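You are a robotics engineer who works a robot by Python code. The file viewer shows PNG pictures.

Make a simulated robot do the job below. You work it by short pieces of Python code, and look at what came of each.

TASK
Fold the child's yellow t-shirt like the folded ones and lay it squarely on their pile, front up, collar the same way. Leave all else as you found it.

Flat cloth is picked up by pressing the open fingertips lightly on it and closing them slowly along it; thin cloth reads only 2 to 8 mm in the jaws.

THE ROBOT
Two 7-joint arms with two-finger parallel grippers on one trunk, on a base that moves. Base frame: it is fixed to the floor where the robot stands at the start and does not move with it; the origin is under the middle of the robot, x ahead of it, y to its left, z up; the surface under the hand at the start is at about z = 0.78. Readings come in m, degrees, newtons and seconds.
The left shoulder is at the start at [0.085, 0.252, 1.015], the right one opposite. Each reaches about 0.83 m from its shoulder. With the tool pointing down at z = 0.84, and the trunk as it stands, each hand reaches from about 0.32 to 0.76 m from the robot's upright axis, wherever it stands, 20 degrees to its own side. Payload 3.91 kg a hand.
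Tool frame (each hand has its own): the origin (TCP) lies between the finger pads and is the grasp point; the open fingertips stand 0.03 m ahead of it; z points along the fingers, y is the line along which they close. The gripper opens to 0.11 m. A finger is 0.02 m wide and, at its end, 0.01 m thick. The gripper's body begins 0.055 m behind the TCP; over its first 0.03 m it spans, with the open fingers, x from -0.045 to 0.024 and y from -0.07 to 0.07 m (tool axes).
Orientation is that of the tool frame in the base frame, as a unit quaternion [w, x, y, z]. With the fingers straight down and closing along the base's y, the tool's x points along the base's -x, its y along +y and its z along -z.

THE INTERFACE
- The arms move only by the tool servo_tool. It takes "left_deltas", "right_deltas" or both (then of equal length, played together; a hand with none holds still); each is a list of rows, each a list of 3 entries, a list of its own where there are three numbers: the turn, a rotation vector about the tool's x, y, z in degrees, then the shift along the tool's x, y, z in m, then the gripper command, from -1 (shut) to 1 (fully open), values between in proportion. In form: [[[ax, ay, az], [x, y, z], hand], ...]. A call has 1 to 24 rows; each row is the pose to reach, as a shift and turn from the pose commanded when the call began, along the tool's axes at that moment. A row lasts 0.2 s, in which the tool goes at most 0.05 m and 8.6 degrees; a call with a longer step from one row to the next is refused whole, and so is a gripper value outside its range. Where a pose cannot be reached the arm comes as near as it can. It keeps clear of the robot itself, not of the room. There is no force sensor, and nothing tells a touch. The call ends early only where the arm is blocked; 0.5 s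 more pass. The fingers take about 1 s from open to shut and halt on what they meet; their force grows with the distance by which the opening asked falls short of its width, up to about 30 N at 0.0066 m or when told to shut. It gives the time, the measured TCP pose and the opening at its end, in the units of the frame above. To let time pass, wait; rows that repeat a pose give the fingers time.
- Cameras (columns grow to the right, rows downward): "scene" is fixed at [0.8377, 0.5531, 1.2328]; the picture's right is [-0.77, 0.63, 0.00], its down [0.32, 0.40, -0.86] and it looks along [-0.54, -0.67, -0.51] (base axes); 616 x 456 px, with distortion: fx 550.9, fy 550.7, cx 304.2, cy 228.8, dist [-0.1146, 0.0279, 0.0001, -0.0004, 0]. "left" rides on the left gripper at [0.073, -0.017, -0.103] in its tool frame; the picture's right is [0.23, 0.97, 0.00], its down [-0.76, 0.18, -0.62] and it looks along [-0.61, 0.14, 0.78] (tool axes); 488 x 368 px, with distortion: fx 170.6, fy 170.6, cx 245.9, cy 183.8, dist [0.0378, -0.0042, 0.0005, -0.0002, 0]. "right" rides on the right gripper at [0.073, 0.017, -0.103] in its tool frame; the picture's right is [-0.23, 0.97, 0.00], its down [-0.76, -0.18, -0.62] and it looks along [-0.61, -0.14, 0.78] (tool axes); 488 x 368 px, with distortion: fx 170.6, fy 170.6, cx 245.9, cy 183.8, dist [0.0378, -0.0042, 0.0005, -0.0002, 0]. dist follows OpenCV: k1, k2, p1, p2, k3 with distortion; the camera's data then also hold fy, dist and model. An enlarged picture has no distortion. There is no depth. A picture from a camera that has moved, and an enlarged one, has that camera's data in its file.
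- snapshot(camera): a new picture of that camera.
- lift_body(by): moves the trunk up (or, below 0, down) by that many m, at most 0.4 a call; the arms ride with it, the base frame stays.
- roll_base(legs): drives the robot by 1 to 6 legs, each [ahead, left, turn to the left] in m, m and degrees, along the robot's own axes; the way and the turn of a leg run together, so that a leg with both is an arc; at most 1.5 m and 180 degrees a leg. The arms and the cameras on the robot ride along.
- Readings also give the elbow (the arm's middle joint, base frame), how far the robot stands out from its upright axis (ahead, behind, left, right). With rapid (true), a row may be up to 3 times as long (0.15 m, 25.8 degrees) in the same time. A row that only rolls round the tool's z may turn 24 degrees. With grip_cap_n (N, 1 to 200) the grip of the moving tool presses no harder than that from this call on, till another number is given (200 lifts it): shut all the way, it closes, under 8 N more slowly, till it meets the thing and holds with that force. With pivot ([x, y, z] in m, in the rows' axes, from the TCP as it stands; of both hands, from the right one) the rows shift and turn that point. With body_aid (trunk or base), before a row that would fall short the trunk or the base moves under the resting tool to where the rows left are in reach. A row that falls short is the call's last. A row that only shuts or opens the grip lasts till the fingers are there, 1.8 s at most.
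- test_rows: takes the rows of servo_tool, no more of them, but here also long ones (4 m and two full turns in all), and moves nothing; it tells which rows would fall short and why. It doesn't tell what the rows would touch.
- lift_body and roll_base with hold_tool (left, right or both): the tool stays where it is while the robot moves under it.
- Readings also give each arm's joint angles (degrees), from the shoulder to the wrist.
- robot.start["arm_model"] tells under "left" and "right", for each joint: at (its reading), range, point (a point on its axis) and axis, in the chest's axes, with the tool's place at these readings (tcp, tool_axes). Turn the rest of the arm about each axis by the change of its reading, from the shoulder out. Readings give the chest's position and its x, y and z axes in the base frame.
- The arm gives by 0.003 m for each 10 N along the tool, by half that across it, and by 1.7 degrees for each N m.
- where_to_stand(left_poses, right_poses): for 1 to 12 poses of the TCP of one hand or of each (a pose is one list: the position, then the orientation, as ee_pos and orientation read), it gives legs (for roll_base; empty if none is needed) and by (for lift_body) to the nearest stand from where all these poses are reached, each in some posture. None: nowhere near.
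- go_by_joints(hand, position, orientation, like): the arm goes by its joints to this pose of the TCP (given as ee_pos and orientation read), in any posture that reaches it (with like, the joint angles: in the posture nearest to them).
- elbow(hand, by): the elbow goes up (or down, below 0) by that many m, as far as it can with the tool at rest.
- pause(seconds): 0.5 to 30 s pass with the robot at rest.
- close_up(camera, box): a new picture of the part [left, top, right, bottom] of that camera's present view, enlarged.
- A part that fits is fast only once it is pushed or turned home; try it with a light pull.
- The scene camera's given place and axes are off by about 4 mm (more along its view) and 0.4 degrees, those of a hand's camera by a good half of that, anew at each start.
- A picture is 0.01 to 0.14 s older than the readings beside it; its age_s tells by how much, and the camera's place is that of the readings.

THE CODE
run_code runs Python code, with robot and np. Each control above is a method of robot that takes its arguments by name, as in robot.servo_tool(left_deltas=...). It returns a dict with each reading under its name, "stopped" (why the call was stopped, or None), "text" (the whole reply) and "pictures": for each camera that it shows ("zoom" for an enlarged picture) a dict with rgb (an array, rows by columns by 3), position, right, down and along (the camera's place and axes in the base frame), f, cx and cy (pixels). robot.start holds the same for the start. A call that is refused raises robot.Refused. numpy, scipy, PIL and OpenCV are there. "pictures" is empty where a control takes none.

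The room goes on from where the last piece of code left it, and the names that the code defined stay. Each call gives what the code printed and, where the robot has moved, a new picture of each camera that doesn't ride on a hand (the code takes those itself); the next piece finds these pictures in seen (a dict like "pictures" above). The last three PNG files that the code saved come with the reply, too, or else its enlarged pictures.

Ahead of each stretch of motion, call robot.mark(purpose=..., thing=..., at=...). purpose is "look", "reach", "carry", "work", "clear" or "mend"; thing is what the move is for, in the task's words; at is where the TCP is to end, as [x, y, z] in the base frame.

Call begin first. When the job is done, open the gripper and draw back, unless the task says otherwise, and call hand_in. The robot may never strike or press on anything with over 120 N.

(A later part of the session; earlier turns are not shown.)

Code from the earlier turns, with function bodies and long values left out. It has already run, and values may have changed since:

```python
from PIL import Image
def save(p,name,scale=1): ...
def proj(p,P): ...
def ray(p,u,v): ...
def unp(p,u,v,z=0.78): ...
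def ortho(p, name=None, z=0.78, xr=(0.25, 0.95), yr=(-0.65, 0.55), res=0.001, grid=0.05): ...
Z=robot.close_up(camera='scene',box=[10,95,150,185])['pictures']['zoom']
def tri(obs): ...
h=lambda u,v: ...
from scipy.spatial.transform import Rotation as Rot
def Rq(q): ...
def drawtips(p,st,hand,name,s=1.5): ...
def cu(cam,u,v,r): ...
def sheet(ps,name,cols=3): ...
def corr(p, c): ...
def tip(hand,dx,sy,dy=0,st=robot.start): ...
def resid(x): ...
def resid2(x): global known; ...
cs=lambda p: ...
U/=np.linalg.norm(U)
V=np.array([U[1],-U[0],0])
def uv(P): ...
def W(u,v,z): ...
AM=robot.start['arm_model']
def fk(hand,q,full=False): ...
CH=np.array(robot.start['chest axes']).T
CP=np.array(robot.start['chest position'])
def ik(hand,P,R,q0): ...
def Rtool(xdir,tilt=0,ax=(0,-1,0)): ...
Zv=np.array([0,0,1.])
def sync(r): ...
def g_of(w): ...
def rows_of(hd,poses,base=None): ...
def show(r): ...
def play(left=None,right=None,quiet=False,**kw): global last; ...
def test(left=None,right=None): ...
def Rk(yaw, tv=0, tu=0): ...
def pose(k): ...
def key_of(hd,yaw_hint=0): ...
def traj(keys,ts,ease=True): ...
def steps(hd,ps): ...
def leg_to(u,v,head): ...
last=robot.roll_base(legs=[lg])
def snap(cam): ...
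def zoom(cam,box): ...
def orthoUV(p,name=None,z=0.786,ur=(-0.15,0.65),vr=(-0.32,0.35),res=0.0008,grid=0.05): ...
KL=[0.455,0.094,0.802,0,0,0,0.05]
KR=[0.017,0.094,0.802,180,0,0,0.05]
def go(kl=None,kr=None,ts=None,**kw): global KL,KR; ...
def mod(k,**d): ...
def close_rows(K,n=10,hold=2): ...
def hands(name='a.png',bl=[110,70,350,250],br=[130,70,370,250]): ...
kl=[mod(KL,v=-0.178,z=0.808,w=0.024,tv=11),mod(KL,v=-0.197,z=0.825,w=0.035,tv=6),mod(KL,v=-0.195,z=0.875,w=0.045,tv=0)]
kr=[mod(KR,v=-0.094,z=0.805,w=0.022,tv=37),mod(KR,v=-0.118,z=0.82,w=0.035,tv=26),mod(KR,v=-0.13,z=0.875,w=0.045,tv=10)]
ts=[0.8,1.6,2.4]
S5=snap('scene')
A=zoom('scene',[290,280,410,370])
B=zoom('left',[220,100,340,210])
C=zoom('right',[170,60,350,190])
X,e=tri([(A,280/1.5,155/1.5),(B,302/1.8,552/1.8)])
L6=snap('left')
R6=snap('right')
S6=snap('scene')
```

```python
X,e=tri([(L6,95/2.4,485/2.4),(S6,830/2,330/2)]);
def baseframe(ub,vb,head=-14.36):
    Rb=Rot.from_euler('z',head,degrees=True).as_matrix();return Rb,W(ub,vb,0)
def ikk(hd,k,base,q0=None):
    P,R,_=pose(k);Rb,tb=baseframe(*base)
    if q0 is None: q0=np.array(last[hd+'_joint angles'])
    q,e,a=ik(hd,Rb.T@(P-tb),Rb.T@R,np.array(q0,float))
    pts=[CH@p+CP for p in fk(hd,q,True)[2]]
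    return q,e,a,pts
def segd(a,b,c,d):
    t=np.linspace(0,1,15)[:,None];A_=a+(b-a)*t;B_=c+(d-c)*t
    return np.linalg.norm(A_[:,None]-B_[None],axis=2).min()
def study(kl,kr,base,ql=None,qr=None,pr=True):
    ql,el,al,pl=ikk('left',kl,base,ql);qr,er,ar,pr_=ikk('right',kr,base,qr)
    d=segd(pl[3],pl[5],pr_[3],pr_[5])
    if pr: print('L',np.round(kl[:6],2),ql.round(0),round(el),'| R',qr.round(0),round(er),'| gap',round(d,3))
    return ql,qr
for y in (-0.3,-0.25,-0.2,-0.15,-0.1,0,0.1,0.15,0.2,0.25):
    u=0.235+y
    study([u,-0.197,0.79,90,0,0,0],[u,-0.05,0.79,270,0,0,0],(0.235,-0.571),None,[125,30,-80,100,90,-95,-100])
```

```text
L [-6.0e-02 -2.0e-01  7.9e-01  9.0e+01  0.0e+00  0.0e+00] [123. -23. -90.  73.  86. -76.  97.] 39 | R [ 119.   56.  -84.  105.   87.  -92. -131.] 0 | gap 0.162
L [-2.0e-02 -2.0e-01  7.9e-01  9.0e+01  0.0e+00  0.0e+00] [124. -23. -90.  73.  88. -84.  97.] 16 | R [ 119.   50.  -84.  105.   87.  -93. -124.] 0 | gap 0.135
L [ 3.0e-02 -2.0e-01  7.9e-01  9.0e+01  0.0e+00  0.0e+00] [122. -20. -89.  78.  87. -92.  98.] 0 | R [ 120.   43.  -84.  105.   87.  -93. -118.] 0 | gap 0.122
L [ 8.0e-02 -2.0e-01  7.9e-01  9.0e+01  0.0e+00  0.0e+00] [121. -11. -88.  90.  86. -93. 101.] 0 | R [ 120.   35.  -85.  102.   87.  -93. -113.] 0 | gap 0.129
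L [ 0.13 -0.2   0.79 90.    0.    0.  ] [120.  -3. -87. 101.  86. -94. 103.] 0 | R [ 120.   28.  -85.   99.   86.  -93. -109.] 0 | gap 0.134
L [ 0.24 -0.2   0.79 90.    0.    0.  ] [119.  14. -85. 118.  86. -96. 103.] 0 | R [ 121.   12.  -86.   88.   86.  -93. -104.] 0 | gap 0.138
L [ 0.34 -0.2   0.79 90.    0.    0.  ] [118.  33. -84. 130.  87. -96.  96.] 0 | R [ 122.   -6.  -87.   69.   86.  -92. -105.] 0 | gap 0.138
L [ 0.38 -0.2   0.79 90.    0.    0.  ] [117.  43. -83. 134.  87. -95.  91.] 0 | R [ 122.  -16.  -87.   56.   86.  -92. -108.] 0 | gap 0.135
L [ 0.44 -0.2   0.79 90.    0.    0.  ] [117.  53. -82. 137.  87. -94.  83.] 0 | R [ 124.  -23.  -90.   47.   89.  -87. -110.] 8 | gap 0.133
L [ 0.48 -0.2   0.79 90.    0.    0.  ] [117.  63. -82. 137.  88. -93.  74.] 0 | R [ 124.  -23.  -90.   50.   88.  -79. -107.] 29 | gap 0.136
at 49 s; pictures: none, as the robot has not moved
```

```python
def margin(kl,kr,base,ql,qr):
    ql,el,al,pl=ikk('left',kl,base,ql);qr,er,ar,pr_=ikk('right',kr,base,qr)
    d=segd(pl[3],pl[5],pr_[3],pr_[5])
    rg=np.array(AM['left']['range'])
    m=min(np.minimum(q-rg[:,0],rg[:,1]-q).min() for q in(ql,qr))
    return round(max(el,er)),round(m),round(d,3),ql.round(0),qr.round(0)
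# left = far hand (camera outward, yaw -90), right = near hand (yaw 90)
qL=[120,30,-80,95,85,-95,-100];qR=[120,30,-80,110,85,-95,60]
for head in (-14.4,-34.4,-44.4,-54.4):
  print('head',head)
  for du in (-0.5,-0.4,-0.3,-0.2,-0.1,0,0.1,0.2):
    out=[]
    for vb in(-0.50,-0.57):
        m=margin([du,-0.05,0.79,-90,0,0,0],[du,-0.197,0.79,90,0,0,0],(0,vb,head),qL,qR);out.append(m[:3])
    print('  ',du,out,m[3:])
```

```text
head -14.4
   -0.5 [(161, 0, np.float64(0.312)), (171, 0, np.float64(0.307))] (array([117., -23., -90.,  59.,  76., -45., -96.]), array([118.,  97., -84., 118.,  90., -88.,  22.]))
   -0.4 [(95, 0, np.float64(0.225)), (104, 0, np.float64(0.219))] (array([120., -23., -90.,  57.,  82., -57., -99.]), array([117.,  88., -83., 130.,  89., -89.,  42.]))
   -0.3 [(42, 0, np.float64(0.139)), (51, 0, np.float64(0.151))] (array([ 123.,  -23.,  -90.,   53.,   86.,  -72., -104.]), array([116.,  73., -81., 137.,  88., -92.,  64.]))
   -0.2 [(14, 0, np.float64(0.112)), (8, 0, np.float64(0.133))] (array([ 124.,  -23.,  -90.,   47.,   89.,  -87., -110.]), array([116.,  53., -81., 137.,  87., -95.,  83.]))
   -0.1 [(0, 2, np.float64(0.142)), (0, 14, np.float64(0.138))] (array([ 120.,   -6.,  -84.,   70.,   83.,  -94., -105.]), array([116.,  33., -82., 130.,  86., -97.,  97.]))
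   0 [(0, 16, np.float64(0.137)), (0, 18, np.float64(0.138))] (array([ 119.,   12.,  -83.,   88.,   84.,  -95., -104.]), array([117.,  14., -84., 118.,  85., -97., 103.]))
   0.1 [(0, 17, np.float64(0.138)), (0, 18, np.float64(0.134))] (array([ 118.,   28.,  -82.,   99.,   85.,  -95., -109.]), array([117.,  -3., -85., 101.,  84., -97., 103.]))
   0.2 [(0, 1, np.float64(0.135)), (0, 2, np.float64(0.122))] (array([ 117.,   43.,  -81.,  105.,   86.,  -95., -118.]), array([118., -21., -85.,  78.,  82., -96.,  98.]))
head -34.4
   -0.5 [(75, 0, np.float64(0.199)), (83, 0, np.float64(0.191))] (array([ 122.,  -23.,  -90.,   37.,   85.,  -62., -100.]), array([117.,  60., -80., 103.,  87., -93.,  22.]))
   -0.4 [(25, 0, np.float64(0.148)), (33, 0, np.float64(0.14))] (array([ 124.,  -23.,  -90.,   32.,   88.,  -77., -104.]), array([117.,  53., -81., 113.,  86., -94.,  40.]))
   -0.3 [(0, 11, np.float64(0.147)), (0, 8, np.float64(0.139))] (array([ 122.,  -15.,  -84.,   42.,   82.,  -93., -103.]), array([117.,  40., -82., 118.,  86., -96.,  57.]))
   -0.2 [(0, 12, np.float64(0.147)), (0, 19, np.float64(0.146))] (array([119.,   7., -83.,  77.,  83., -95., -91.]), array([117.,  25., -83., 117.,  86., -96.,  71.]))
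   -0.1 [(0, 18, np.float64(0.147)), (0, 18, np.float64(0.147))] (array([118.,  25., -82.,  97.,  84., -96., -88.]), array([118.,   8., -84., 111.,  85., -97.,  81.]))
   0 [(0, 15, np.float64(0.147)), (0, 15, np.float64(0.146))] (array([117.,  42., -81., 112.,  86., -95., -91.]), array([118.,  -8., -86.,  99.,  84., -96.,  86.]))
   0.1 [(5, 0, np.float64(0.147)), (6, 0, np.float64(0.148))] (array([116.,  60., -80., 121.,  87., -94., -99.]), array([123., -23., -90.,  84.,  88., -88.,  87.]))
   0.2 [(51, 0, np.float64(0.18)), (53, 0, np.float64(0.196))] (array([ 116.,   77.,  -81.,  124.,   88.,  -91., -113.]), array([121., -23., -90.,  86.,  84., -73.,  89.]))
head -44.4
   -0.5 [(42, 0, np.float64(0.157)), (51, 0, np.float64(0.15))] (array([ 123.,  -23.,  -90.,   22.,   87.,  -71., -104.]), array([118.,  43., -81.,  92.,  85., -94.,  19.]))
   -0.4 [(0, 4, np.float64(0.144)), (7, 0, np.float64(0.132))] (array([ 124.,  -23.,  -90.,   16.,   89.,  -87., -111.]), array([118.,  36., -82., 102.,  85., -95.,  35.]))
   -0.3 [(0, 19, np.float64(0.147)), (0, 19, np.float64(0.146))] (array([120.,   5., -83.,  65.,  83., -94., -91.]), array([118.,  26., -83., 107.,  85., -96.,  51.]))
   -0.2 [(0, 18, np.float64(0.147)), (0, 19, np.float64(0.147))] (array([118.,  23., -82.,  91.,  84., -96., -83.]), array([118.,  12., -84., 107.,  85., -96.,  64.]))
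   -0.1 [(0, 18, np.float64(0.147)), (0, 19, np.float64(0.147))] (array([117.,  40., -81., 109.,  85., -96., -82.]), array([118.,  -3., -85., 101.,  84., -96.,  73.]))
   0 [(0, 6, np.float64(0.147)), (0, 4, np.float64(0.147))] (array([116.,  58., -80., 122.,  87., -94., -87.]), array([118., -19., -86.,  89.,  84., -96.,  78.]))
   0.1 [(29, 0, np.float64(0.164)), (34, 0, np.float64(0.18))] (array([116.,  77., -81., 129.,  88., -91., -98.]), array([122., -23., -90.,  89.,  86., -79.,  82.]))
   0.2 [(77, 0, np.float64(0.23)), (83, 0, np.float64(0.248))] (array([ 118.,   96.,  -84.,  131.,   90.,  -88., -115.]), array([115., -23., -90.,  91.,  79., -66.,  85.]))
head -54.4
   -0.5 [(15, 0, np.float64(0.141)), (27, 3, np.float64(0.134))] (array([ 125.,  -20.,  -97.,   11.,   96.,  -79., -109.]), array([120.,  25., -83.,  79.,  85., -94.,  13.]))
   -0.4 [(0, 20, np.float64(0.147)), (0, 20, np.float64(0.145))] (array([121.,   0., -83.,  46.,  82., -93., -95.]), array([119.,  21., -83.,  90.,  85., -95.,  29.]))
   -0.3 [(0, 19, np.float64(0.147)), (0, 20, np.float64(0.147))] (array([119.,  22., -81.,  81.,  83., -95., -82.]), array([119.,  12., -84.,  96.,  85., -95.,  44.]))
   -0.2 [(0, 19, np.float64(0.147)), (0, 19, np.float64(0.147))] (array([117.,  39., -81., 103.,  85., -96., -77.]), array([119.,  -0., -85.,  96.,  85., -95.,  56.]))
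   -0.1 [(0, 14, np.float64(0.147)), (0, 9, np.float64(0.147))] (array([116.,  57., -80., 119.,  87., -94., -78.]), array([119., -14., -86.,  91.,  84., -95.,  65.]))
   0 [(7, 0, np.float64(0.151)), (18, 0, np.float64(0.167))] (array([116.,  76., -81., 130.,  88., -92., -85.]), array([123., -23., -90.,  88.,  88., -84.,  71.]))
   0.1 [(53, 0, np.float64(0.224)), (62, 0, np.float64(0.228))] (array([ 118.,   96.,  -84.,  136.,   89.,  -88., -100.]), array([118., -23., -90.,  94.,  82., -72.,  77.]))
   0.2 [(100, 0, np.float64(0.302)), (112, 0, np.float64(0.306))] (array([ 120.,  115.,  -88.,  135.,   90.,  -87., -120.]), array([105., -23., -90.,  97.,  69., -64.,  79.]))
at 49 s; pictures: none, as the robot has not moved
```

```python
def chk(keys,base,vf=-0.05,vn=-0.197,lean=0):
    o=[]
    for u,z,tu in keys:
        m=margin([u,vf,z,-90,lean,tu,0],[u,vn,z,90,lean,tu,0],base,qL,qR);o.append((m[0],m[1],float(m[2]),int(m[3][3]),int(m[4][3])))
    print(base,o)
for b in [(0.30,-0.55,-44.4),(0.33,-0.55,-44.4),(0.33,-0.55,-49.4),(0.36,-0.55,-49.4)]:
    chk([(0.02,0.79,6),(0.035,0.79,14),(0.07,0.88,10),(0.14,0.95,0)],b)
for b in [(0.55,-0.55,-44.4),(0.60,-0.55,-44.4),(0.60,-0.55,-49.4),(0.65,-0.55,-49.4)]:
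    chk([(0.36,0.95,-15),(0.42,0.88,-30),(0.46,0.81,-35),(0.46,0.81,-45),(0.26,0.79,15),(0.45,1.07,-30)],b)
print('pile')
for b in [(-0.25,-0.50,-14.4),(-0.2,-0.5,-24.4),(-0.15,-0.5,-34.4),(-0.1,-0.5,-34.4),(-0.15,-0.47,-34.4),(-0.1,-0.47,-44.4),(-0.0,-0.5,-44.4)]:
    chk([(-0.55,1.08,-45),(-0.55,1.08,-60),(-0.42,0.95,-55),(-0.31,0.83,-50),(-0.25,0.86,-50)],b,0.145,0.0)
```

```text
(0.3, -0.55, -44.4) [(0, 16, 0.147, 68, 112), (0, 9, 0.147, 63, 112), (0, 5, 0.147, 76, 111), (0, 7, 0.147, 95, 103)]
(0.33, -0.55, -44.4) [(0, 16, 0.146, 57, 111), (0, 10, 0.145, 51, 110), (0, 5, 0.147, 67, 110), (0, 7, 0.147, 89, 105)]
(0.33, -0.55, -49.4) [(0, 16, 0.147, 67, 106), (0, 9, 0.147, 61, 105), (0, 5, 0.147, 75, 105), (0, 7, 0.147, 95, 99)]
(0.36, -0.55, -49.4) [(0, 16, 0.146, 56, 104), (0, 10, 0.145, 49, 103), (0, 5, 0.147, 66, 104), (0, 7, 0.147, 89, 100)]
(0.55, -0.55, -44.4) [(0, 1, 0.147, 101, 102), (0, 0, 0.147, 122, 96), (5, 0, 0.15, 129, 90), (21, 0, 0.163, 130, 92), (0, 9, 0.145, 51, 110), (4, 0, 0.15, 109, 77)]
(0.6, -0.55, -44.4) [(0, 1, 0.147, 91, 105), (0, 0, 0.147, 116, 102), (0, 0, 0.147, 124, 95), (1, 0, 0.148, 126, 91), (3, 0, 0.135, 19, 107), (0, 0, 0.147, 104, 82)]
(0.6, -0.55, -49.4) [(0, 1, 0.147, 97, 100), (0, 0, 0.147, 121, 97), (0, 0, 0.147, 128, 91), (12, 0, 0.158, 131, 92), (0, 10, 0.144, 39, 102), (0, 0, 0.147, 108, 77)]
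(0.65, -0.55, -49.4) [(0, 1, 0.147, 87, 101), (0, 0, 0.147, 113, 101), (0, 0, 0.147, 122, 97), (0, 0, 0.147, 125, 93), (12, 0, 0.135, 14, 97), (0, 0, 0.147, 102, 83)]
pile
(-0.25, -0.5, -14.4) [(40, 0, 0.103, 22, 96), (48, 0, 0.084, 19, 96), (0, 0, 0.096, 46, 90), (0, 0, 0.09, 62, 73), (1, 0, 0.09, 67, 58)]
(-0.2, -0.5, -24.4) [(31, 0, 0.098, 11, 85), (15, 0, 0.09, 11, 87), (0, 0, 0.115, 58, 84), (0, 0, 0.109, 74, 68), (8, 0, 0.125, 80, 61)]
(-0.15, -0.5, -34.4) [(25, 0, 0.104, 11, 72), (8, 0, 0.098, 11, 77), (0, 0, 0.127, 67, 77), (0, 0, 0.123, 83, 63), (17, 0, 0.155, 89, 64)]
(-0.1, -0.5, -34.4) [(43, 0, 0.107, 11, 72), (26, 0, 0.099, 11, 78), (0, 0, 0.124, 55, 81), (0, 0, 0.124, 76, 71), (0, 0, 0.124, 84, 62)]
(-0.15, -0.47, -34.4) [(15, 0, 0.107, 11, 81), (0, 0, 0.116, 26, 86), (0, 0, 0.134, 76, 85), (0, 0, 0.13, 91, 73), (12, 0, 0.15, 97, 70)]
(-0.1, -0.47, -44.4) [(10, 0, 0.113, 11, 67), (0, 0, 0.128, 37, 73), (0, 0, 0.139, 81, 77), (0, 0, 0.138, 97, 67), (20, 0, 0.173, 103, 72)]
(-0.0, -0.5, -44.4) [(62, 6, 0.117, 11, 48), (45, 7, 0.105, 11, 59), (0, 1, 0.127, 46, 71), (0, 2, 0.133, 74, 67), (0, 0, 0.134, 85, 61)]
at 49 s; pictures: none, as the robot has not moved
```

```python
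def Rk(yaw,tv=0,tu=0):
    x=Rot.from_rotvec(Zv*np.radians(yaw)).apply(U);z=-Zv;R=np.stack([x,np.cross(z,x),z],1)
    return Rot.from_rotvec(np.radians(tu*V)).as_matrix()@Rot.from_rotvec(np.radians(-tv*U)).as_matrix()@R
def chk(keys,base,vf=-0.05,vn=-0.197,lf=0,ln=0):
    o=[]
    for u,z,tu in keys:
        m=margin([u,vf,z,-90,lf,tu,0],[u,vn,z,90,ln,tu,0],base,qL,qR);o.append((m[0],m[1],float(m[2]),int(m[3][3]),int(m[4][3])))
    print(base,(lf,ln),o)
for lf,ln in((20,25),(25,32)):
  for b in [(-0.2,-0.5,-24.4),(-0.15,-0.5,-34.4),(-0.1,-0.5,-34.4),(-0.1,-0.5,-44.4),(-0.05,-0.5,-44.4),(0,-0.5,-49.4)]:
    chk([(-0.55,1.08,-55),(-0.42,0.95,-55),(-0.31,0.83,-50),(-0.25,0.86,-50)],b,0.145,0.0,lf,ln)
  for b in [(0.55,-0.55,-44.4),(0.58,-0.55,-44.4)]:
    chk([(0.26,0.79,15),(0.3,0.9,0),(0.38,1.07,-45)],b,-0.05,-0.197,lf,ln)
```

```text
(-0.2, -0.5, -24.4) (20, 25) [(0, 0, 0.138, 31, 110), (0, 0, 0.154, 80, 108), (0, 0, 0.148, 94, 94), (0, 0, 0.145, 99, 83)]
(-0.15, -0.5, -34.4) (20, 25) [(0, 2, 0.149, 39, 102), (0, 0, 0.159, 86, 103), (0, 1, 0.156, 100, 91), (0, 0, 0.154, 107, 82)]
(-0.1, -0.5, -34.4) (20, 25) [(10, 0, 0.133, 13, 102), (0, 0, 0.159, 76, 107), (0, 2, 0.157, 94, 98), (0, 0, 0.157, 102, 90)]
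(-0.1, -0.5, -44.4) (20, 25) [(0, 13, 0.155, 45, 90), (0, 7, 0.162, 90, 96), (0, 8, 0.161, 105, 87), (0, 0, 0.16, 112, 80)]
(-0.05, -0.5, -44.4) (20, 25) [(6, 5, 0.137, 11, 89), (0, 10, 0.161, 80, 98), (0, 10, 0.161, 98, 92), (0, 6, 0.161, 107, 86)]
(0, -0.5, -49.4) (20, 25) [(17, 7, 0.141, 11, 79), (0, 17, 0.162, 75, 93), (0, 15, 0.162, 96, 90), (0, 9, 0.162, 106, 86)]
(0.55, -0.55, -44.4) (20, 25) [(0, 10, 0.165, 67, 130), (0, 10, 0.165, 92, 130), (0, 0, 0.165, 122, 106)]
(0.58, -0.55, -44.4) (20, 25) [(0, 12, 0.165, 56, 128), (0, 11, 0.165, 84, 130), (0, 0, 0.165, 119, 109)]
(-0.2, -0.5, -24.4) (25, 32) [(0, 0, 0.152, 39, 116), (0, 0, 0.163, 84, 114), (0, 0, 0.159, 97, 100), (0, 0, 0.155, 103, 90)]
(-0.15, -0.5, -34.4) (25, 32) [(0, 6, 0.16, 45, 108), (0, 1, 0.167, 89, 109), (0, 2, 0.165, 103, 98), (0, 1, 0.164, 110, 89)]
(-0.1, -0.5, -34.4) (25, 32) [(6, 0, 0.145, 16, 108), (0, 3, 0.167, 79, 113), (0, 3, 0.166, 96, 104), (0, 1, 0.166, 105, 97)]
(-0.1, -0.5, -44.4) (25, 32) [(0, 18, 0.165, 49, 97), (0, 10, 0.169, 92, 102), (0, 10, 0.168, 108, 94), (0, 2, 0.168, 115, 87)]
(-0.05, -0.5, -44.4) (25, 32) [(2, 4, 0.146, 11, 95), (0, 13, 0.169, 82, 104), (0, 12, 0.169, 101, 98), (0, 9, 0.169, 110, 93)]
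(0, -0.5, -49.4) (25, 32) [(14, 6, 0.15, 11, 86), (0, 21, 0.169, 78, 99), (0, 18, 0.169, 98, 96), (0, 12, 0.169, 108, 93)]
(0.55, -0.55, -44.4) (25, 32) [(0, 9, 0.171, 70, 135), (0, 8, 0.171, 94, 136), (0, 0, 0.171, 125, 112)]
(0.58, -0.55, -44.4) (25, 32) [(0, 11, 0.171, 59, 133), (0, 8, 0.171, 87, 136), (0, 0, 0.171, 121, 115)]
at 49 s; pictures: none, as the robot has not moved
```

```python
lg=leg_to(0.33,-0.55,-45);print(lg)
robot.mark(purpose='reach',thing="the child's yellow t-shirt",at=W(0.02,-0.05,0.81).tolist())
last=robot.roll_base(legs=[lg]);sync(last);show(last);print(uv([*last['robot x, y, heading'][:2],0]))
KL=key_of('left',-30);KR=key_of('right',150);print(np.round(KL,3),np.round(KR,3))
kl=[[0.06,-0.06,0.86,-75,0,3,0.042],[0.017,-0.05,0.815,-90,0,6,0.04]]
kr=[[-0.005,-0.215,0.86,103,0,3,0.042],[0.017,-0.197,0.815,90,0,6,0.04]]
ts=[2.0,3.0]
pl=traj([KL]+kl,[0]+ts);pr=traj([KR]+kr,[0]+ts);print(steps('left',pl),steps('right',pr));test(pl,pr)
```

```text
[-0.005612239520687555, 0.09797314904149972, -30.3]
t 51.4 stopped None base [0.1034, 0.2946, -45.5] chest [0.1477, 0.2494, 1.0266]
  left tip [ 0.259  -0.1521  0.8739] err mm [0. 0. 0.] ang 0.0 open 0.0445 q [127.6, 41.3, -76.6, 131.4, 101.5, -100.0, 1.9]
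  right tip [-0.083  -0.2805  0.8744] err mm [0. 0. 0.] ang 0.0 open 0.0446 q [129.6, 53.0, -80.2, 129.0, 91.0, -96.1, -14.4]
[ 0.3249 -0.5467  0.    ]
[  0.259  -0.152   0.874 -30.616   0.069  -0.092   0.045] [-8.30000e-02 -2.80000e-01  8.74000e-01  1.48551e+02  8.75500e+00
 -5.09700e+00  4.50000e-02]
[0.03  5.945] [0.014 6.424]
every row is in reach
at 51 s; pictures: scene
```

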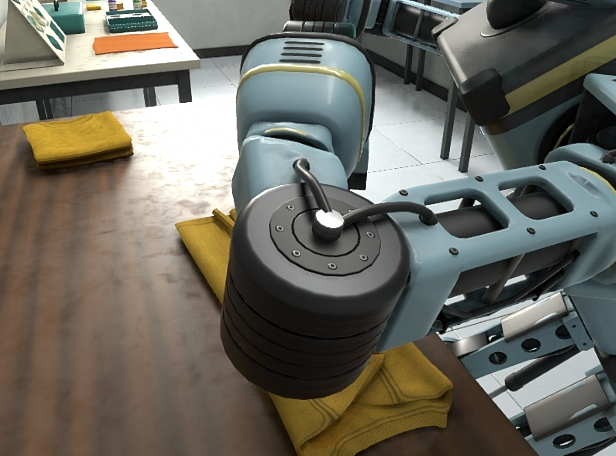

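```python
go(kl,kr,ts)
L1=snap('left');R1=snap('right')
hands(bl=[100,40,380,250],br=[110,40,390,250])
Image.fromarray(np.hstack([orthoUV(L1,ur=(-0.08,0.2),vr=(-0.27,0.03),res=0.0004,z=0.787),orthoUV(R1,ur=(-0.08,0.2),vr=(-0.27,0.03),res=0.0004,z=0.787)])).save('b.png')
```

```text
t 55.0 stopped None base [0.1035, 0.2947, -45.5] chest [0.1484, 0.2487, 1.0283]
  left tip [ 0.016  -0.0508  0.816 ] err mm [-1.  -0.7  1. ] ang 0.2 open 0.04 q [124.2, -0.2, -85.0, 59.1, 87.0, -99.8, -89.7]
  right tip [ 0.0181 -0.1981  0.8148] err mm [-0.9  1.1 -0.2] ang 0.4 open 0.0402 q [123.2, 30.8, -85.0, 109.8, 94.2, -89.7, 47.8]
at 55 s; pictures: scene, a.png, b.png
```

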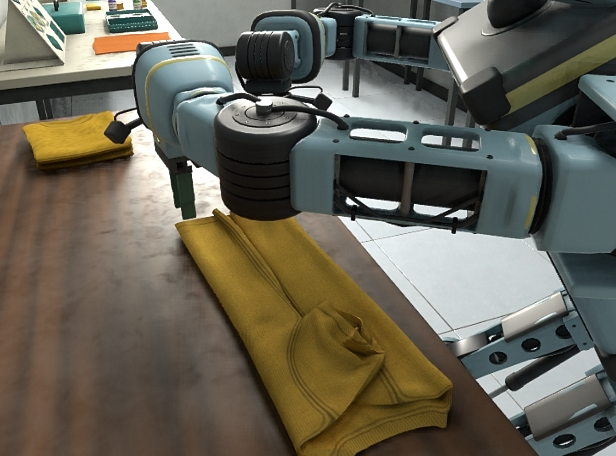

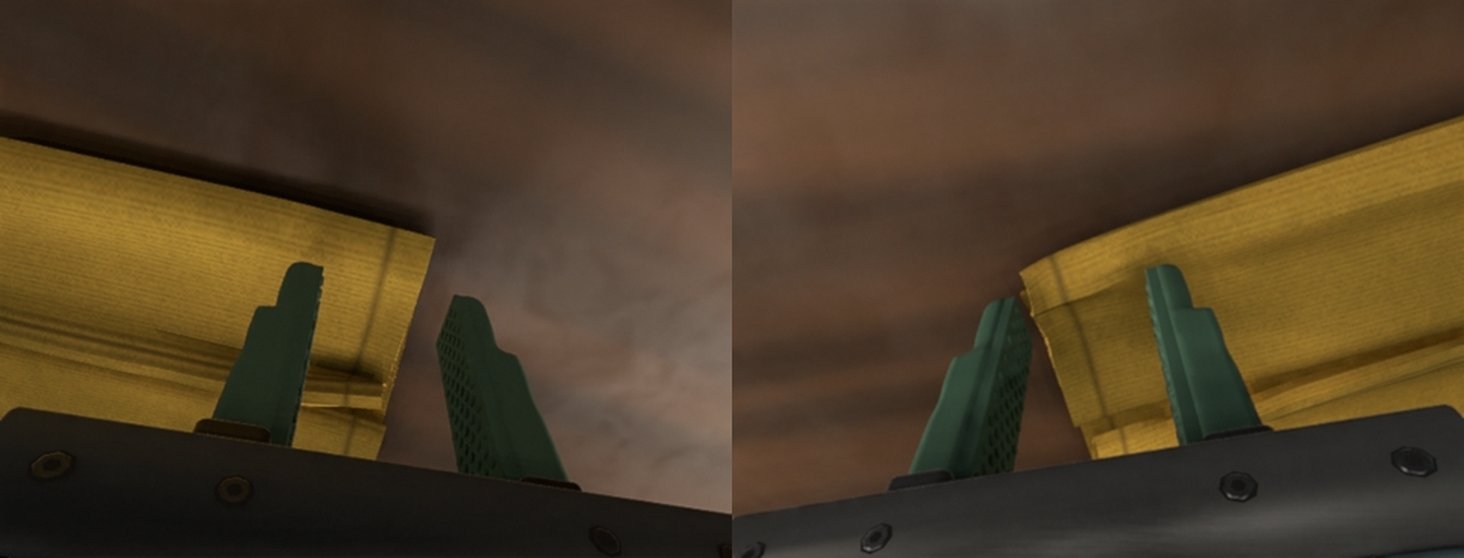

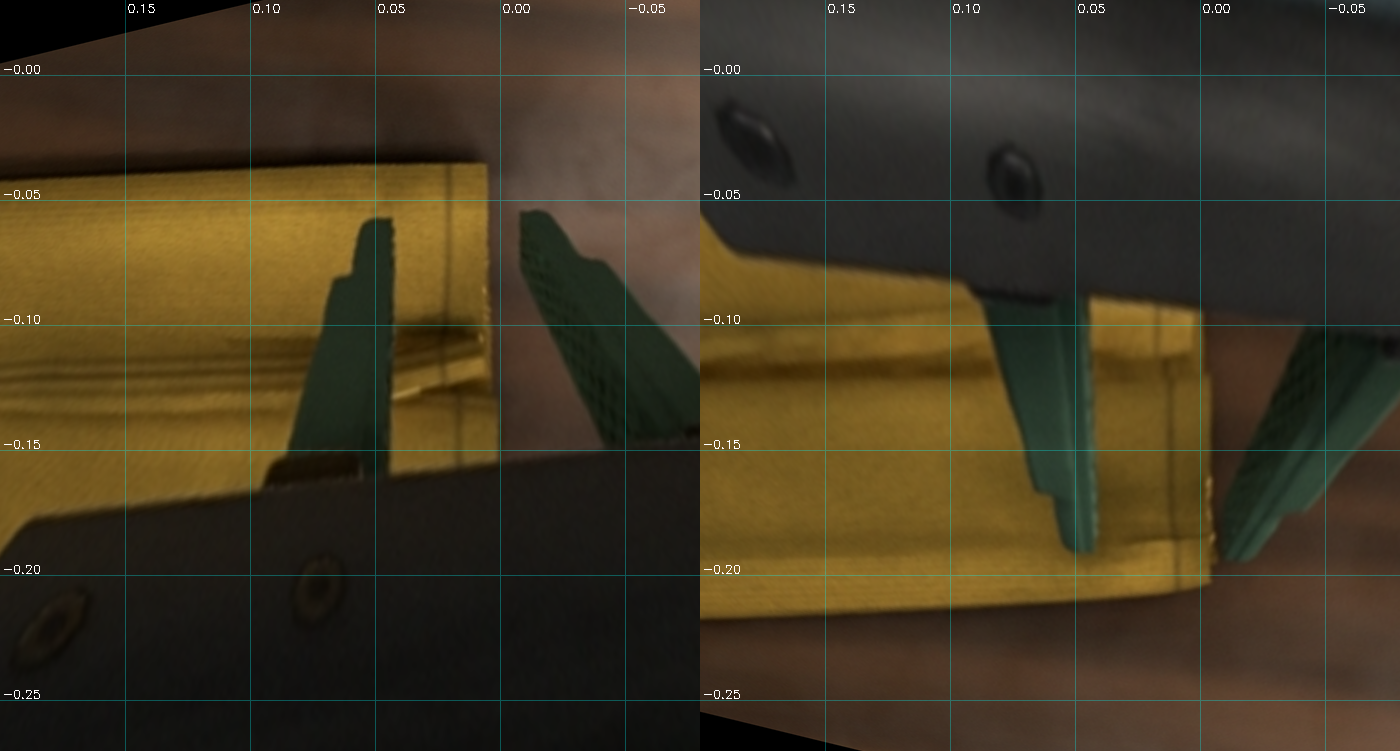

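```python
go([mod(KL,u=0.021,v=-0.049,z=0.797),mod(KL,u=0.021,v=-0.049,z=0.781)],[mod(KR,u=0.010,v=-0.195,z=0.797),mod(KR,u=0.010,v=-0.195,z=0.781)],[0.6,1.2])
def close_keep(K,sgn,n=9,tu1=None,dz=0):
    out=[]
    for s in np.linspace(0,1,n+1)[1:]:
        w=K[6]*(1-s)
        out.append(mod(K,u=K[0]+sgn*(K[6]-max(w,0.006))/2,w=w,tu=K[5]+(0 if tu1 is None else (tu1-K[5])*s*s),z=K[2]+dz*s))
    return out
cl=close_keep(KL,1,tu1=12);cr=close_keep(KR,1,tu1=12)
play([pose(k) for k in cl+cl[-1:]],[pose(k) for k in cr+cr[-1:]]);KL=cl[-1];KR=cr[-1]
hands(bl=[150,80,320,210],br=[170,80,340,210]);
```

```text
t 56.6 stopped None base [0.1035, 0.2947, -45.5] chest [0.1483, 0.2492, 1.0284]
  left tip [ 0.0206 -0.0496  0.7836] err mm [-0.8 -0.1  2.6] ang 0.3 open 0.04 q [121.0, 1.0, -86.0, 60.9, 84.9, -97.4, -89.2]
  right tip [ 0.0124 -0.1951  0.7835] err mm [0.3 2.2 2.5] ang 0.4 open 0.04 q [119.9, 31.4, -86.7, 109.1, 90.5, -87.5, 46.2]
t 58.8 stopped None base [0.1035, 0.2947, -45.5] chest [0.1481, 0.2489, 1.028]
  left tip [ 0.037  -0.0491  0.7832] err mm [-0.3 -1.   2.2] ang 0.2 open 0.0054 q [122.1, -0.6, -88.7, 58.0, 87.0, -101.8, -90.1]
  right tip [ 0.0294 -0.1952  0.784 ] err mm [0.4 2.4 3. ] ang 0.2 open 0.0067 q [118.8, 31.7, -85.7, 108.6, 93.8, -84.1, 45.0]
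at 59 s; pictures: scene, a.png
```

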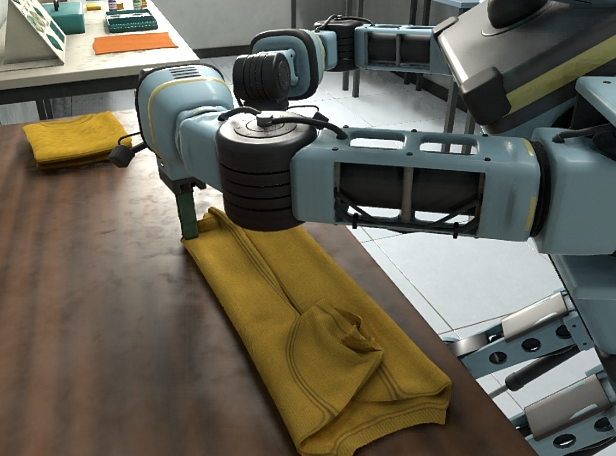

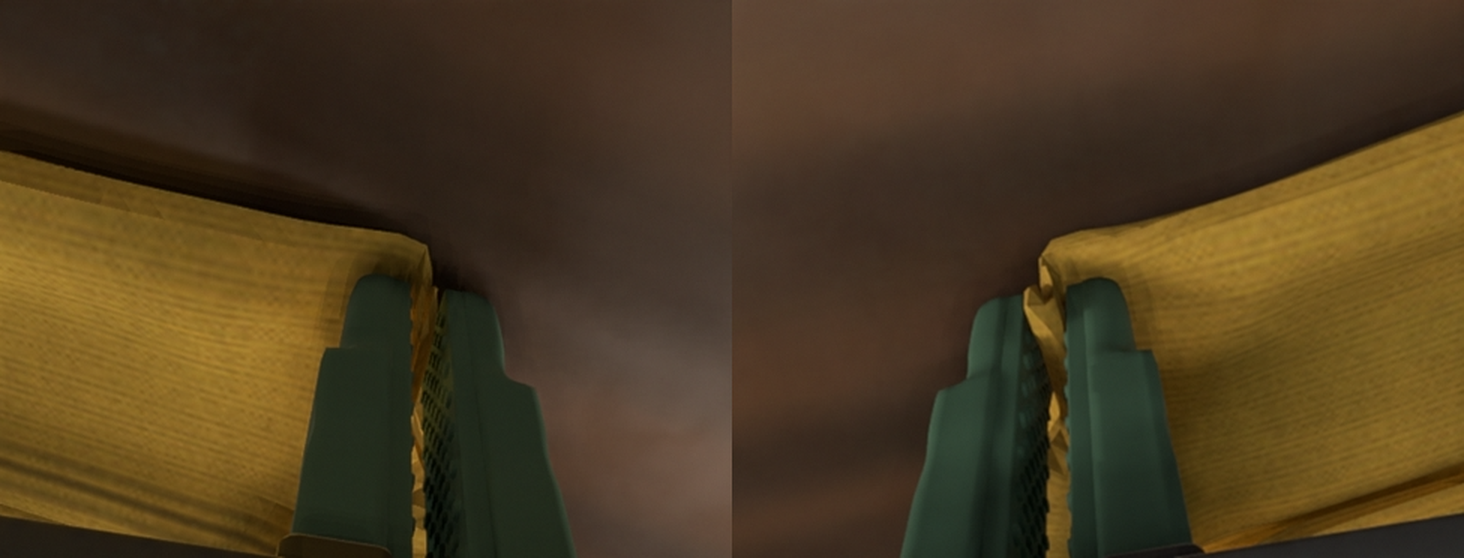

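```python
for b in [(0.565,-0.547,-45.5)]:
    chk([(0.365,0.94,-8),(0.41,0.885,-25),(0.447,0.82,-35),(0.447,0.82,-42)],b,-0.05,-0.195,8,12)
pth=[(0.010,0.045,11,0),(0.042,0.11,7,3),(0.09,0.158,0,7)]
kl=[mod(KL,u=KL[0]+du-0.003*i/2,z=0.783+hh,tu=t,tv=l*0.8) for i,(du,hh,t,l) in enumerate(pth)]
kr=[mod(KR,u=KR[0]+du+0.003*i/2,z=0.783+hh,tu=t,tv=l*1.2) for i,(du,hh,t,l) in enumerate(pth)]
ts=[0.8,1.6,2.6]
test(traj([KL]+kl,[0]+ts),traj([KR]+kr,[0]+ts))
robot.mark(purpose='work',thing="the child's yellow t-shirt",at=W(0.46,-0.05,0.84).tolist())
go(kl,kr,ts)
hands(bl=[0,0,488,300],br=[0,0,488,300]);A=zoom('scene',[100,120,500,456]);save(A,'b.png',1.7)
```

```text
(0.565, -0.547, -45.5) (8, 12) [(0, 10, 0.16, 101, 114), (0, 2, 0.16, 123, 110), (0, 0, 0.16, 133, 102), (2, 0, 0.161, 135, 99)]
every row is in reach
t 61.8 stopped None base [0.1035, 0.2947, -45.5] chest [0.1483, 0.2486, 1.0288]
  left tip [ 0.1243 -0.0481  0.9413] err mm [ 0.7 -1.1  0.3] ang 0.4 open 0.0054 q [139.3, 22.3, -84.8, 91.8, 98.5, -101.5, -78.6]
  right tip [ 0.1198 -0.1942  0.9409] err mm [ 0.7 -0.6 -0.1] ang 0.3 open 0.006 q [138.6, 15.5, -78.4, 111.5, 100.4, -95.4, 66.5]
at 62 s; pictures: scene, a.png, b.png
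```

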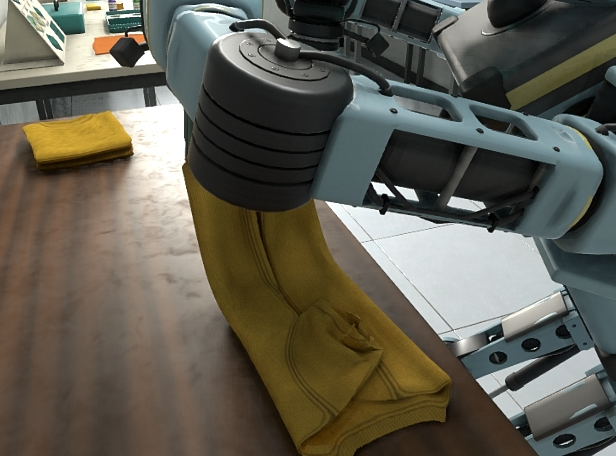

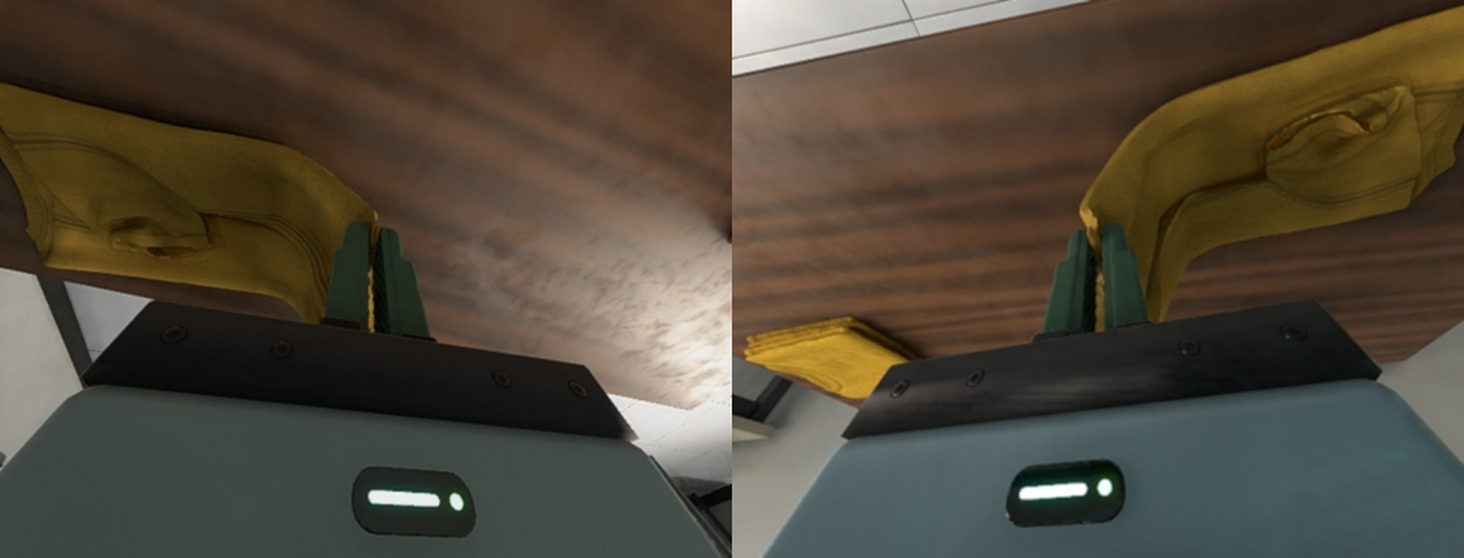

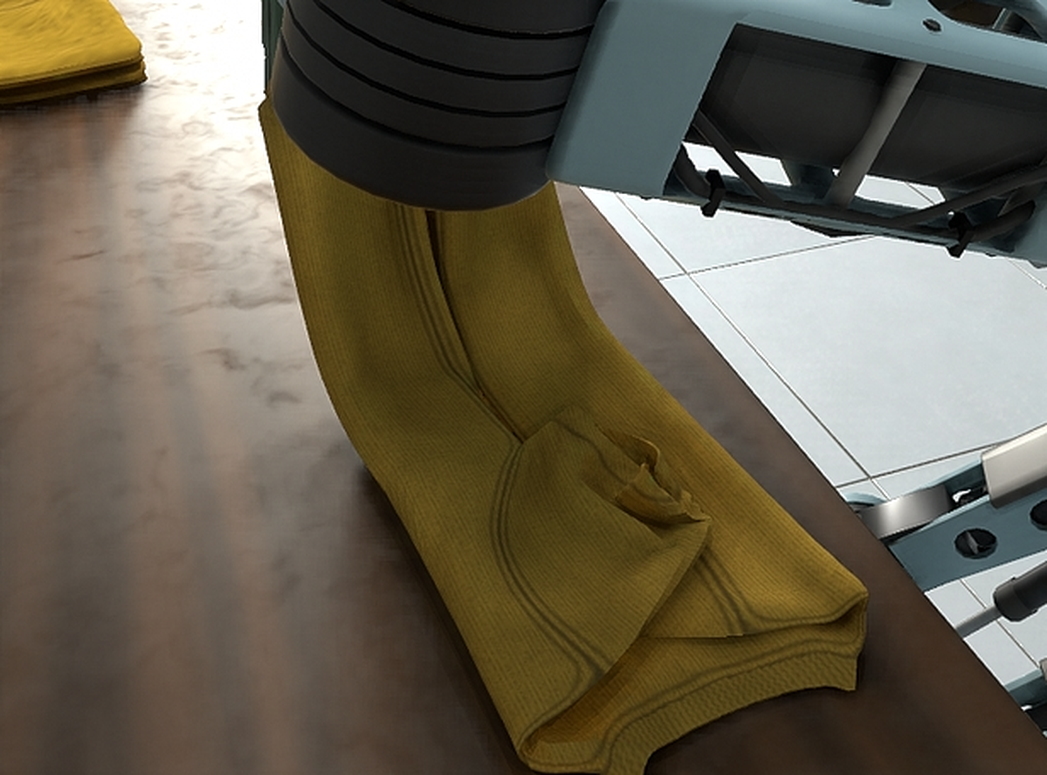

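```python
PZ=zoom('right',[0,185,140,290]);save(PZ,'c.png',2.4)
bx=uv([*last['robot x, y, heading'][:2],0])
lg=leg_to(bx[0]+0.235,bx[1]-0.004,last['robot x, y, heading'][2]);print(lg)
last=robot.roll_base(legs=[lg]);sync(last);show(last);print(uv([*last['robot x, y, heading'][:2],0]))
KL=key_of('left',-90);KR=key_of('right',90);print(np.round(KL,3),np.round(KR,3))
KL[6]=KR[6]=0
hands(bl=[0,0,488,300],br=[0,0,488,300]);
L1=snap('left');R1=snap('right')
Image.fromarray(np.hstack([orthoUV(L1,ur=(0.15,0.55),vr=(-0.3,0.05),res=0.0006,z=0.79),orthoUV(R1,ur=(0.15,0.55),vr=(-0.3,0.05),res=0.0006,z=0.79)])).save('b.png')
```

```text
[-0.12490804270247659, 0.1990635597823605, 0.0]
t 64.6 stopped None base [0.1539, 0.5248, -45.7] chest [0.2019, 0.4775, 1.0275]
  left tip [ 0.3584 -0.055   0.9415] err mm [0. 0. 0.] ang 0.0 open 0.0054 q [139.3, 22.5, -84.7, 92.3, 98.3, -101.3, -78.4]
  right tip [ 0.3558 -0.1997  0.9395] err mm [0. 0. 0.] ang 0.0 open 0.006 q [138.7, 15.3, -78.5, 111.3, 100.5, -95.6, 66.5]
[ 0.5604 -0.5549  0.    ]
[ 3.5800e-01 -5.5000e-02  9.4200e-01 -9.0249e+01  5.7710e+00  2.1000e-02
  0.0000e+00] [ 3.5600e-01 -2.0000e-01  9.4000e-01  9.0077e+01  8.2060e+00 -1.0000e-03
  0.0000e+00]
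at 65 s; pictures: scene, c.png, a.png, b.png
```

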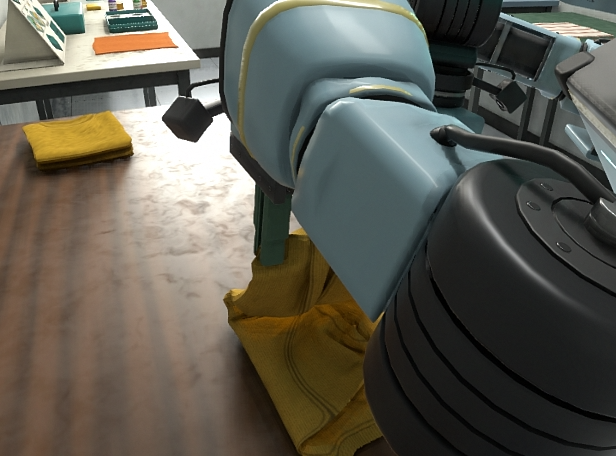

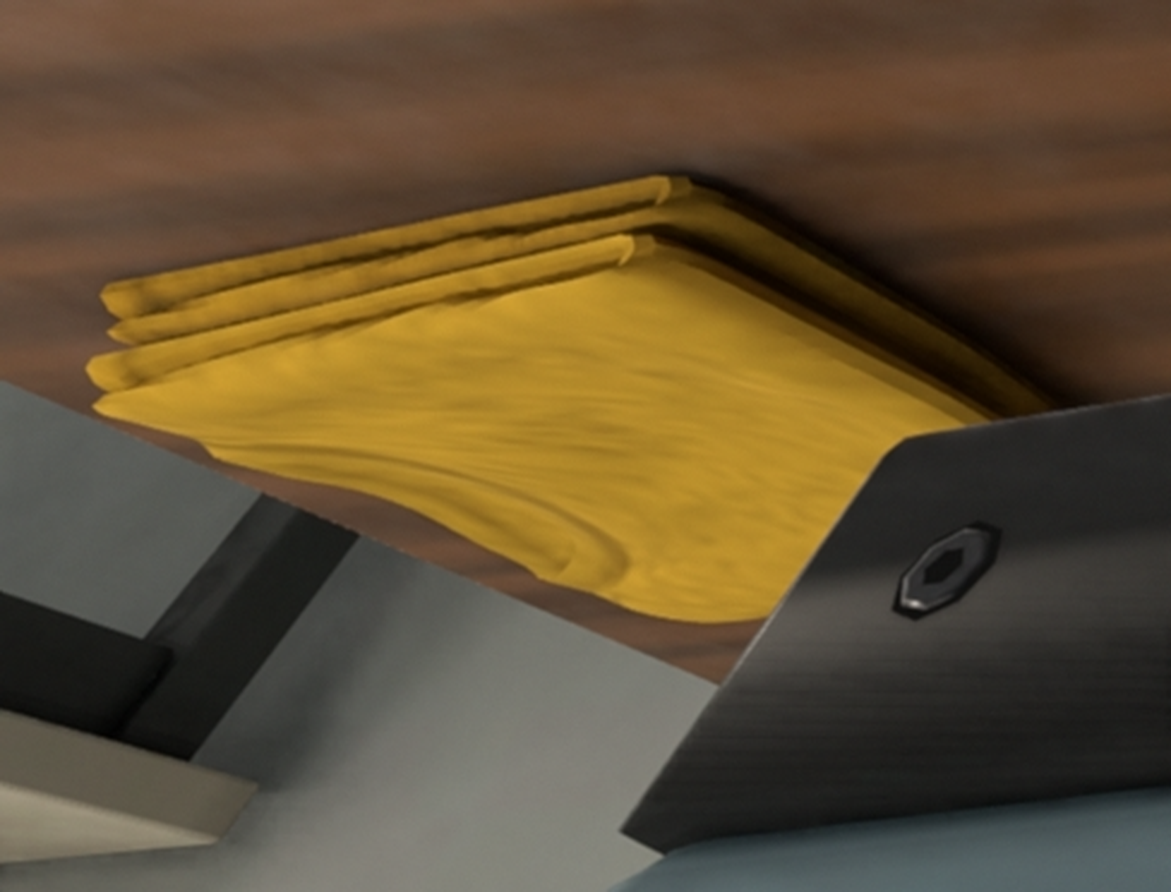

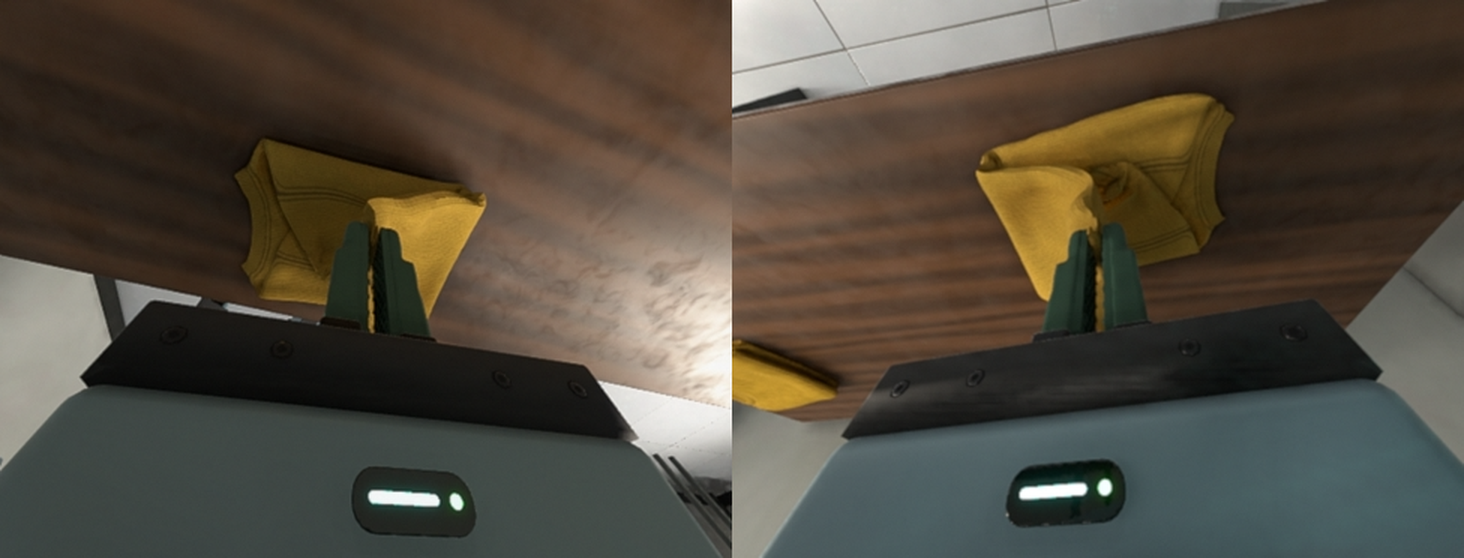

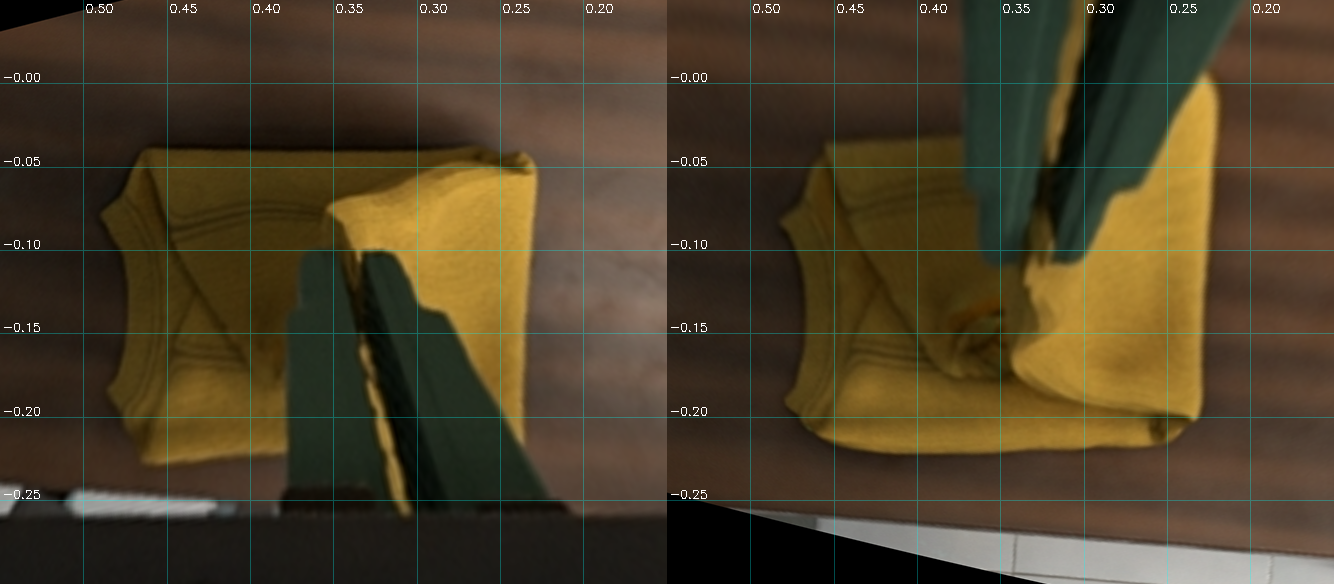

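```python
Zc=cs(Z)
for n,a,b in [('sh near',(660,165),(95,408)),('collar near',(525,183),(210,455)),('collar far',(215,229),(540,578)),('fold near bottom',(820,440),(690,180)),('fold near top',(810,380),(650,237)),('sh far',(88,264),(740,622))]:
    X,e=tri([(Zc,a[0]/1.5,a[1]/1.5),(PZ,b[0]/2.4,b[1]/2.4)]);print(n,uv(X),e)
print('hem bottom near',uv(unp(PZ,103/2.4,290/2.4,0.785)),'fold bottom',uv(unp(PZ,685/2.4,178/2.4,0.785)))
a=orthoUV(PZ,z=0.818,ur=(-0.62,-0.25),vr=(-0.08,0.25),res=0.0006);b=orthoUV(Zc,z=0.818,ur=(-0.62,-0.25),vr=(-0.08,0.25),res=0.0006)
Image.fromarray(np.hstack([a,b])).save('a.png')
```

```text
sh near [-0.5323 -0.0096  0.817 ] [0.0015 0.0015]
collar near [-0.5624  0.0363  0.8067] [0.0012 0.0012]
collar far [-0.5483  0.1425  0.8093] [0.0015 0.0015]
fold near bottom [-0.3231 -0.0258  0.7859] [0.0003 0.0003]
fold near top [-0.3226 -0.0259  0.8065] [0.0002 0.0002]
sh far [-0.4908  0.1815  0.8204] [0.0002 0.0002]
hem bottom near [-0.5415 -0.0261  0.785 ] fold bottom [-0.3257 -0.0258  0.785 ]
at 65 s; pictures: a.png
```

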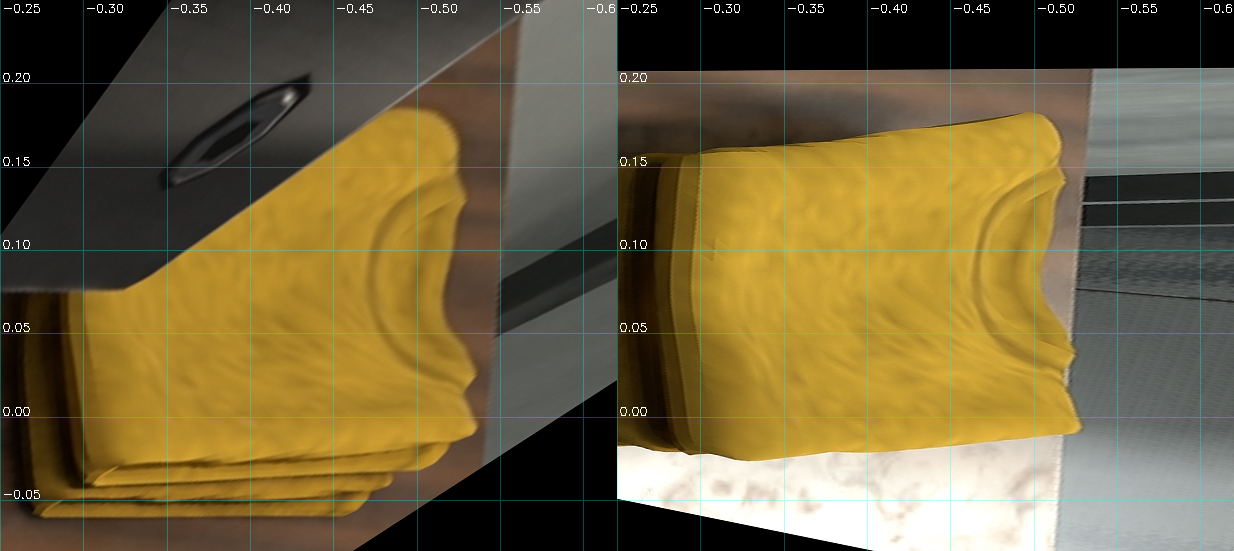

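```python
pth=[(0.400,0.11,-18,0.6),(0.427,0.06,-32,0.9),(0.436,0.034,-38,1)]
kl=[mod(KL,u=u+0.002,v=-0.056,z=0.783+hh,tu=t,tv=5.7+2.3*l,yaw=-90) for u,hh,t,l in pth]
kr=[mod(KR,u=u-0.001,v=-0.202,z=0.783+hh,tu=t,tv=8.2+3.8*l,yaw=90) for u,hh,t,l in pth]
ts=[1.0,1.8,2.6]
test(traj([KL]+kl,[0]+ts),traj([KR]+kr,[0]+ts))
```

```text
right hand would fall short: row 8, 9, 10, 11, 12, 13 (row 8: the arm would meet the robot's body; short by 0.015 m and 3.0 degrees; the last pose is in reach with the trunk moved by 0.15 m; with body_aid the robot looks for a place from which the rows are in reach)
at 65 s; pictures: scene
```

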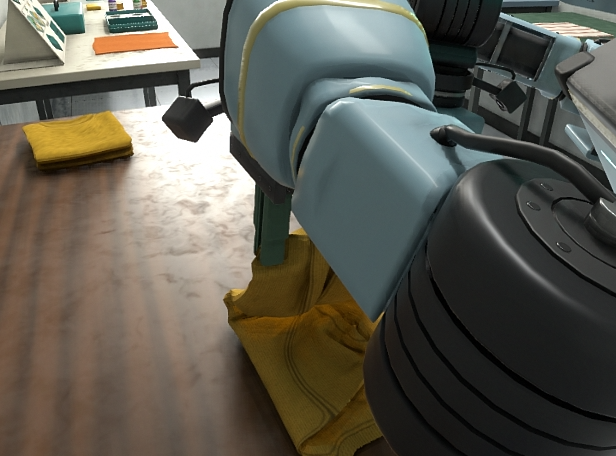

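```python
for tl,tr,ll,lr in[(-36,-30,0,0),(-36,-25,0,3),(-36,-20,2,5),(-30,-25,-5,-3),(-36,-15,3,6)]:
    pth=[(0.400,0.11,0.5),(0.427,0.06,0.85),(0.436,0.034,1)]
    kl=[mod(KL,u=u+0.002,v=-0.056,z=0.783+hh,tu=tl*s,tv=5.7+(ll-5.7)*s,yaw=-90) for u,hh,s in pth]
    kr=[mod(KR,u=u-0.001,v=-0.202,z=0.783+hh,tu=tr*s,tv=8.2+(lr-8.2)*s,yaw=90) for u,hh,s in pth]
    print(tl,tr,ll,lr,end=': ');test(traj([KL]+kl,[0]+ts),traj([KR]+kr,[0]+ts))
```

```text
-36 -30 0 0: right hand would fall short: row 10, 11, 12, 13 (row 10: the arm would meet the robot's body; short by 0.01 m and 2.0 degrees; the last pose is in reach with the trunk moved by 0.1 m; with body_aid the robot looks for a place from which the rows are in reach)
-36 -25 0 3: every row is in reach
-36 -20 2 5: every row is in reach
-30 -25 -5 -3: right hand would fall short: row 12, 13 (row 12: the arm would meet the robot's body; short by 0.007 m and 1.0 degrees; the last pose is in reach with the trunk moved by 0.05 m; with body_aid the robot looks for a place from which the rows are in reach)
-36 -15 3 6: every row is in reach
at 65 s; pictures: scene
```

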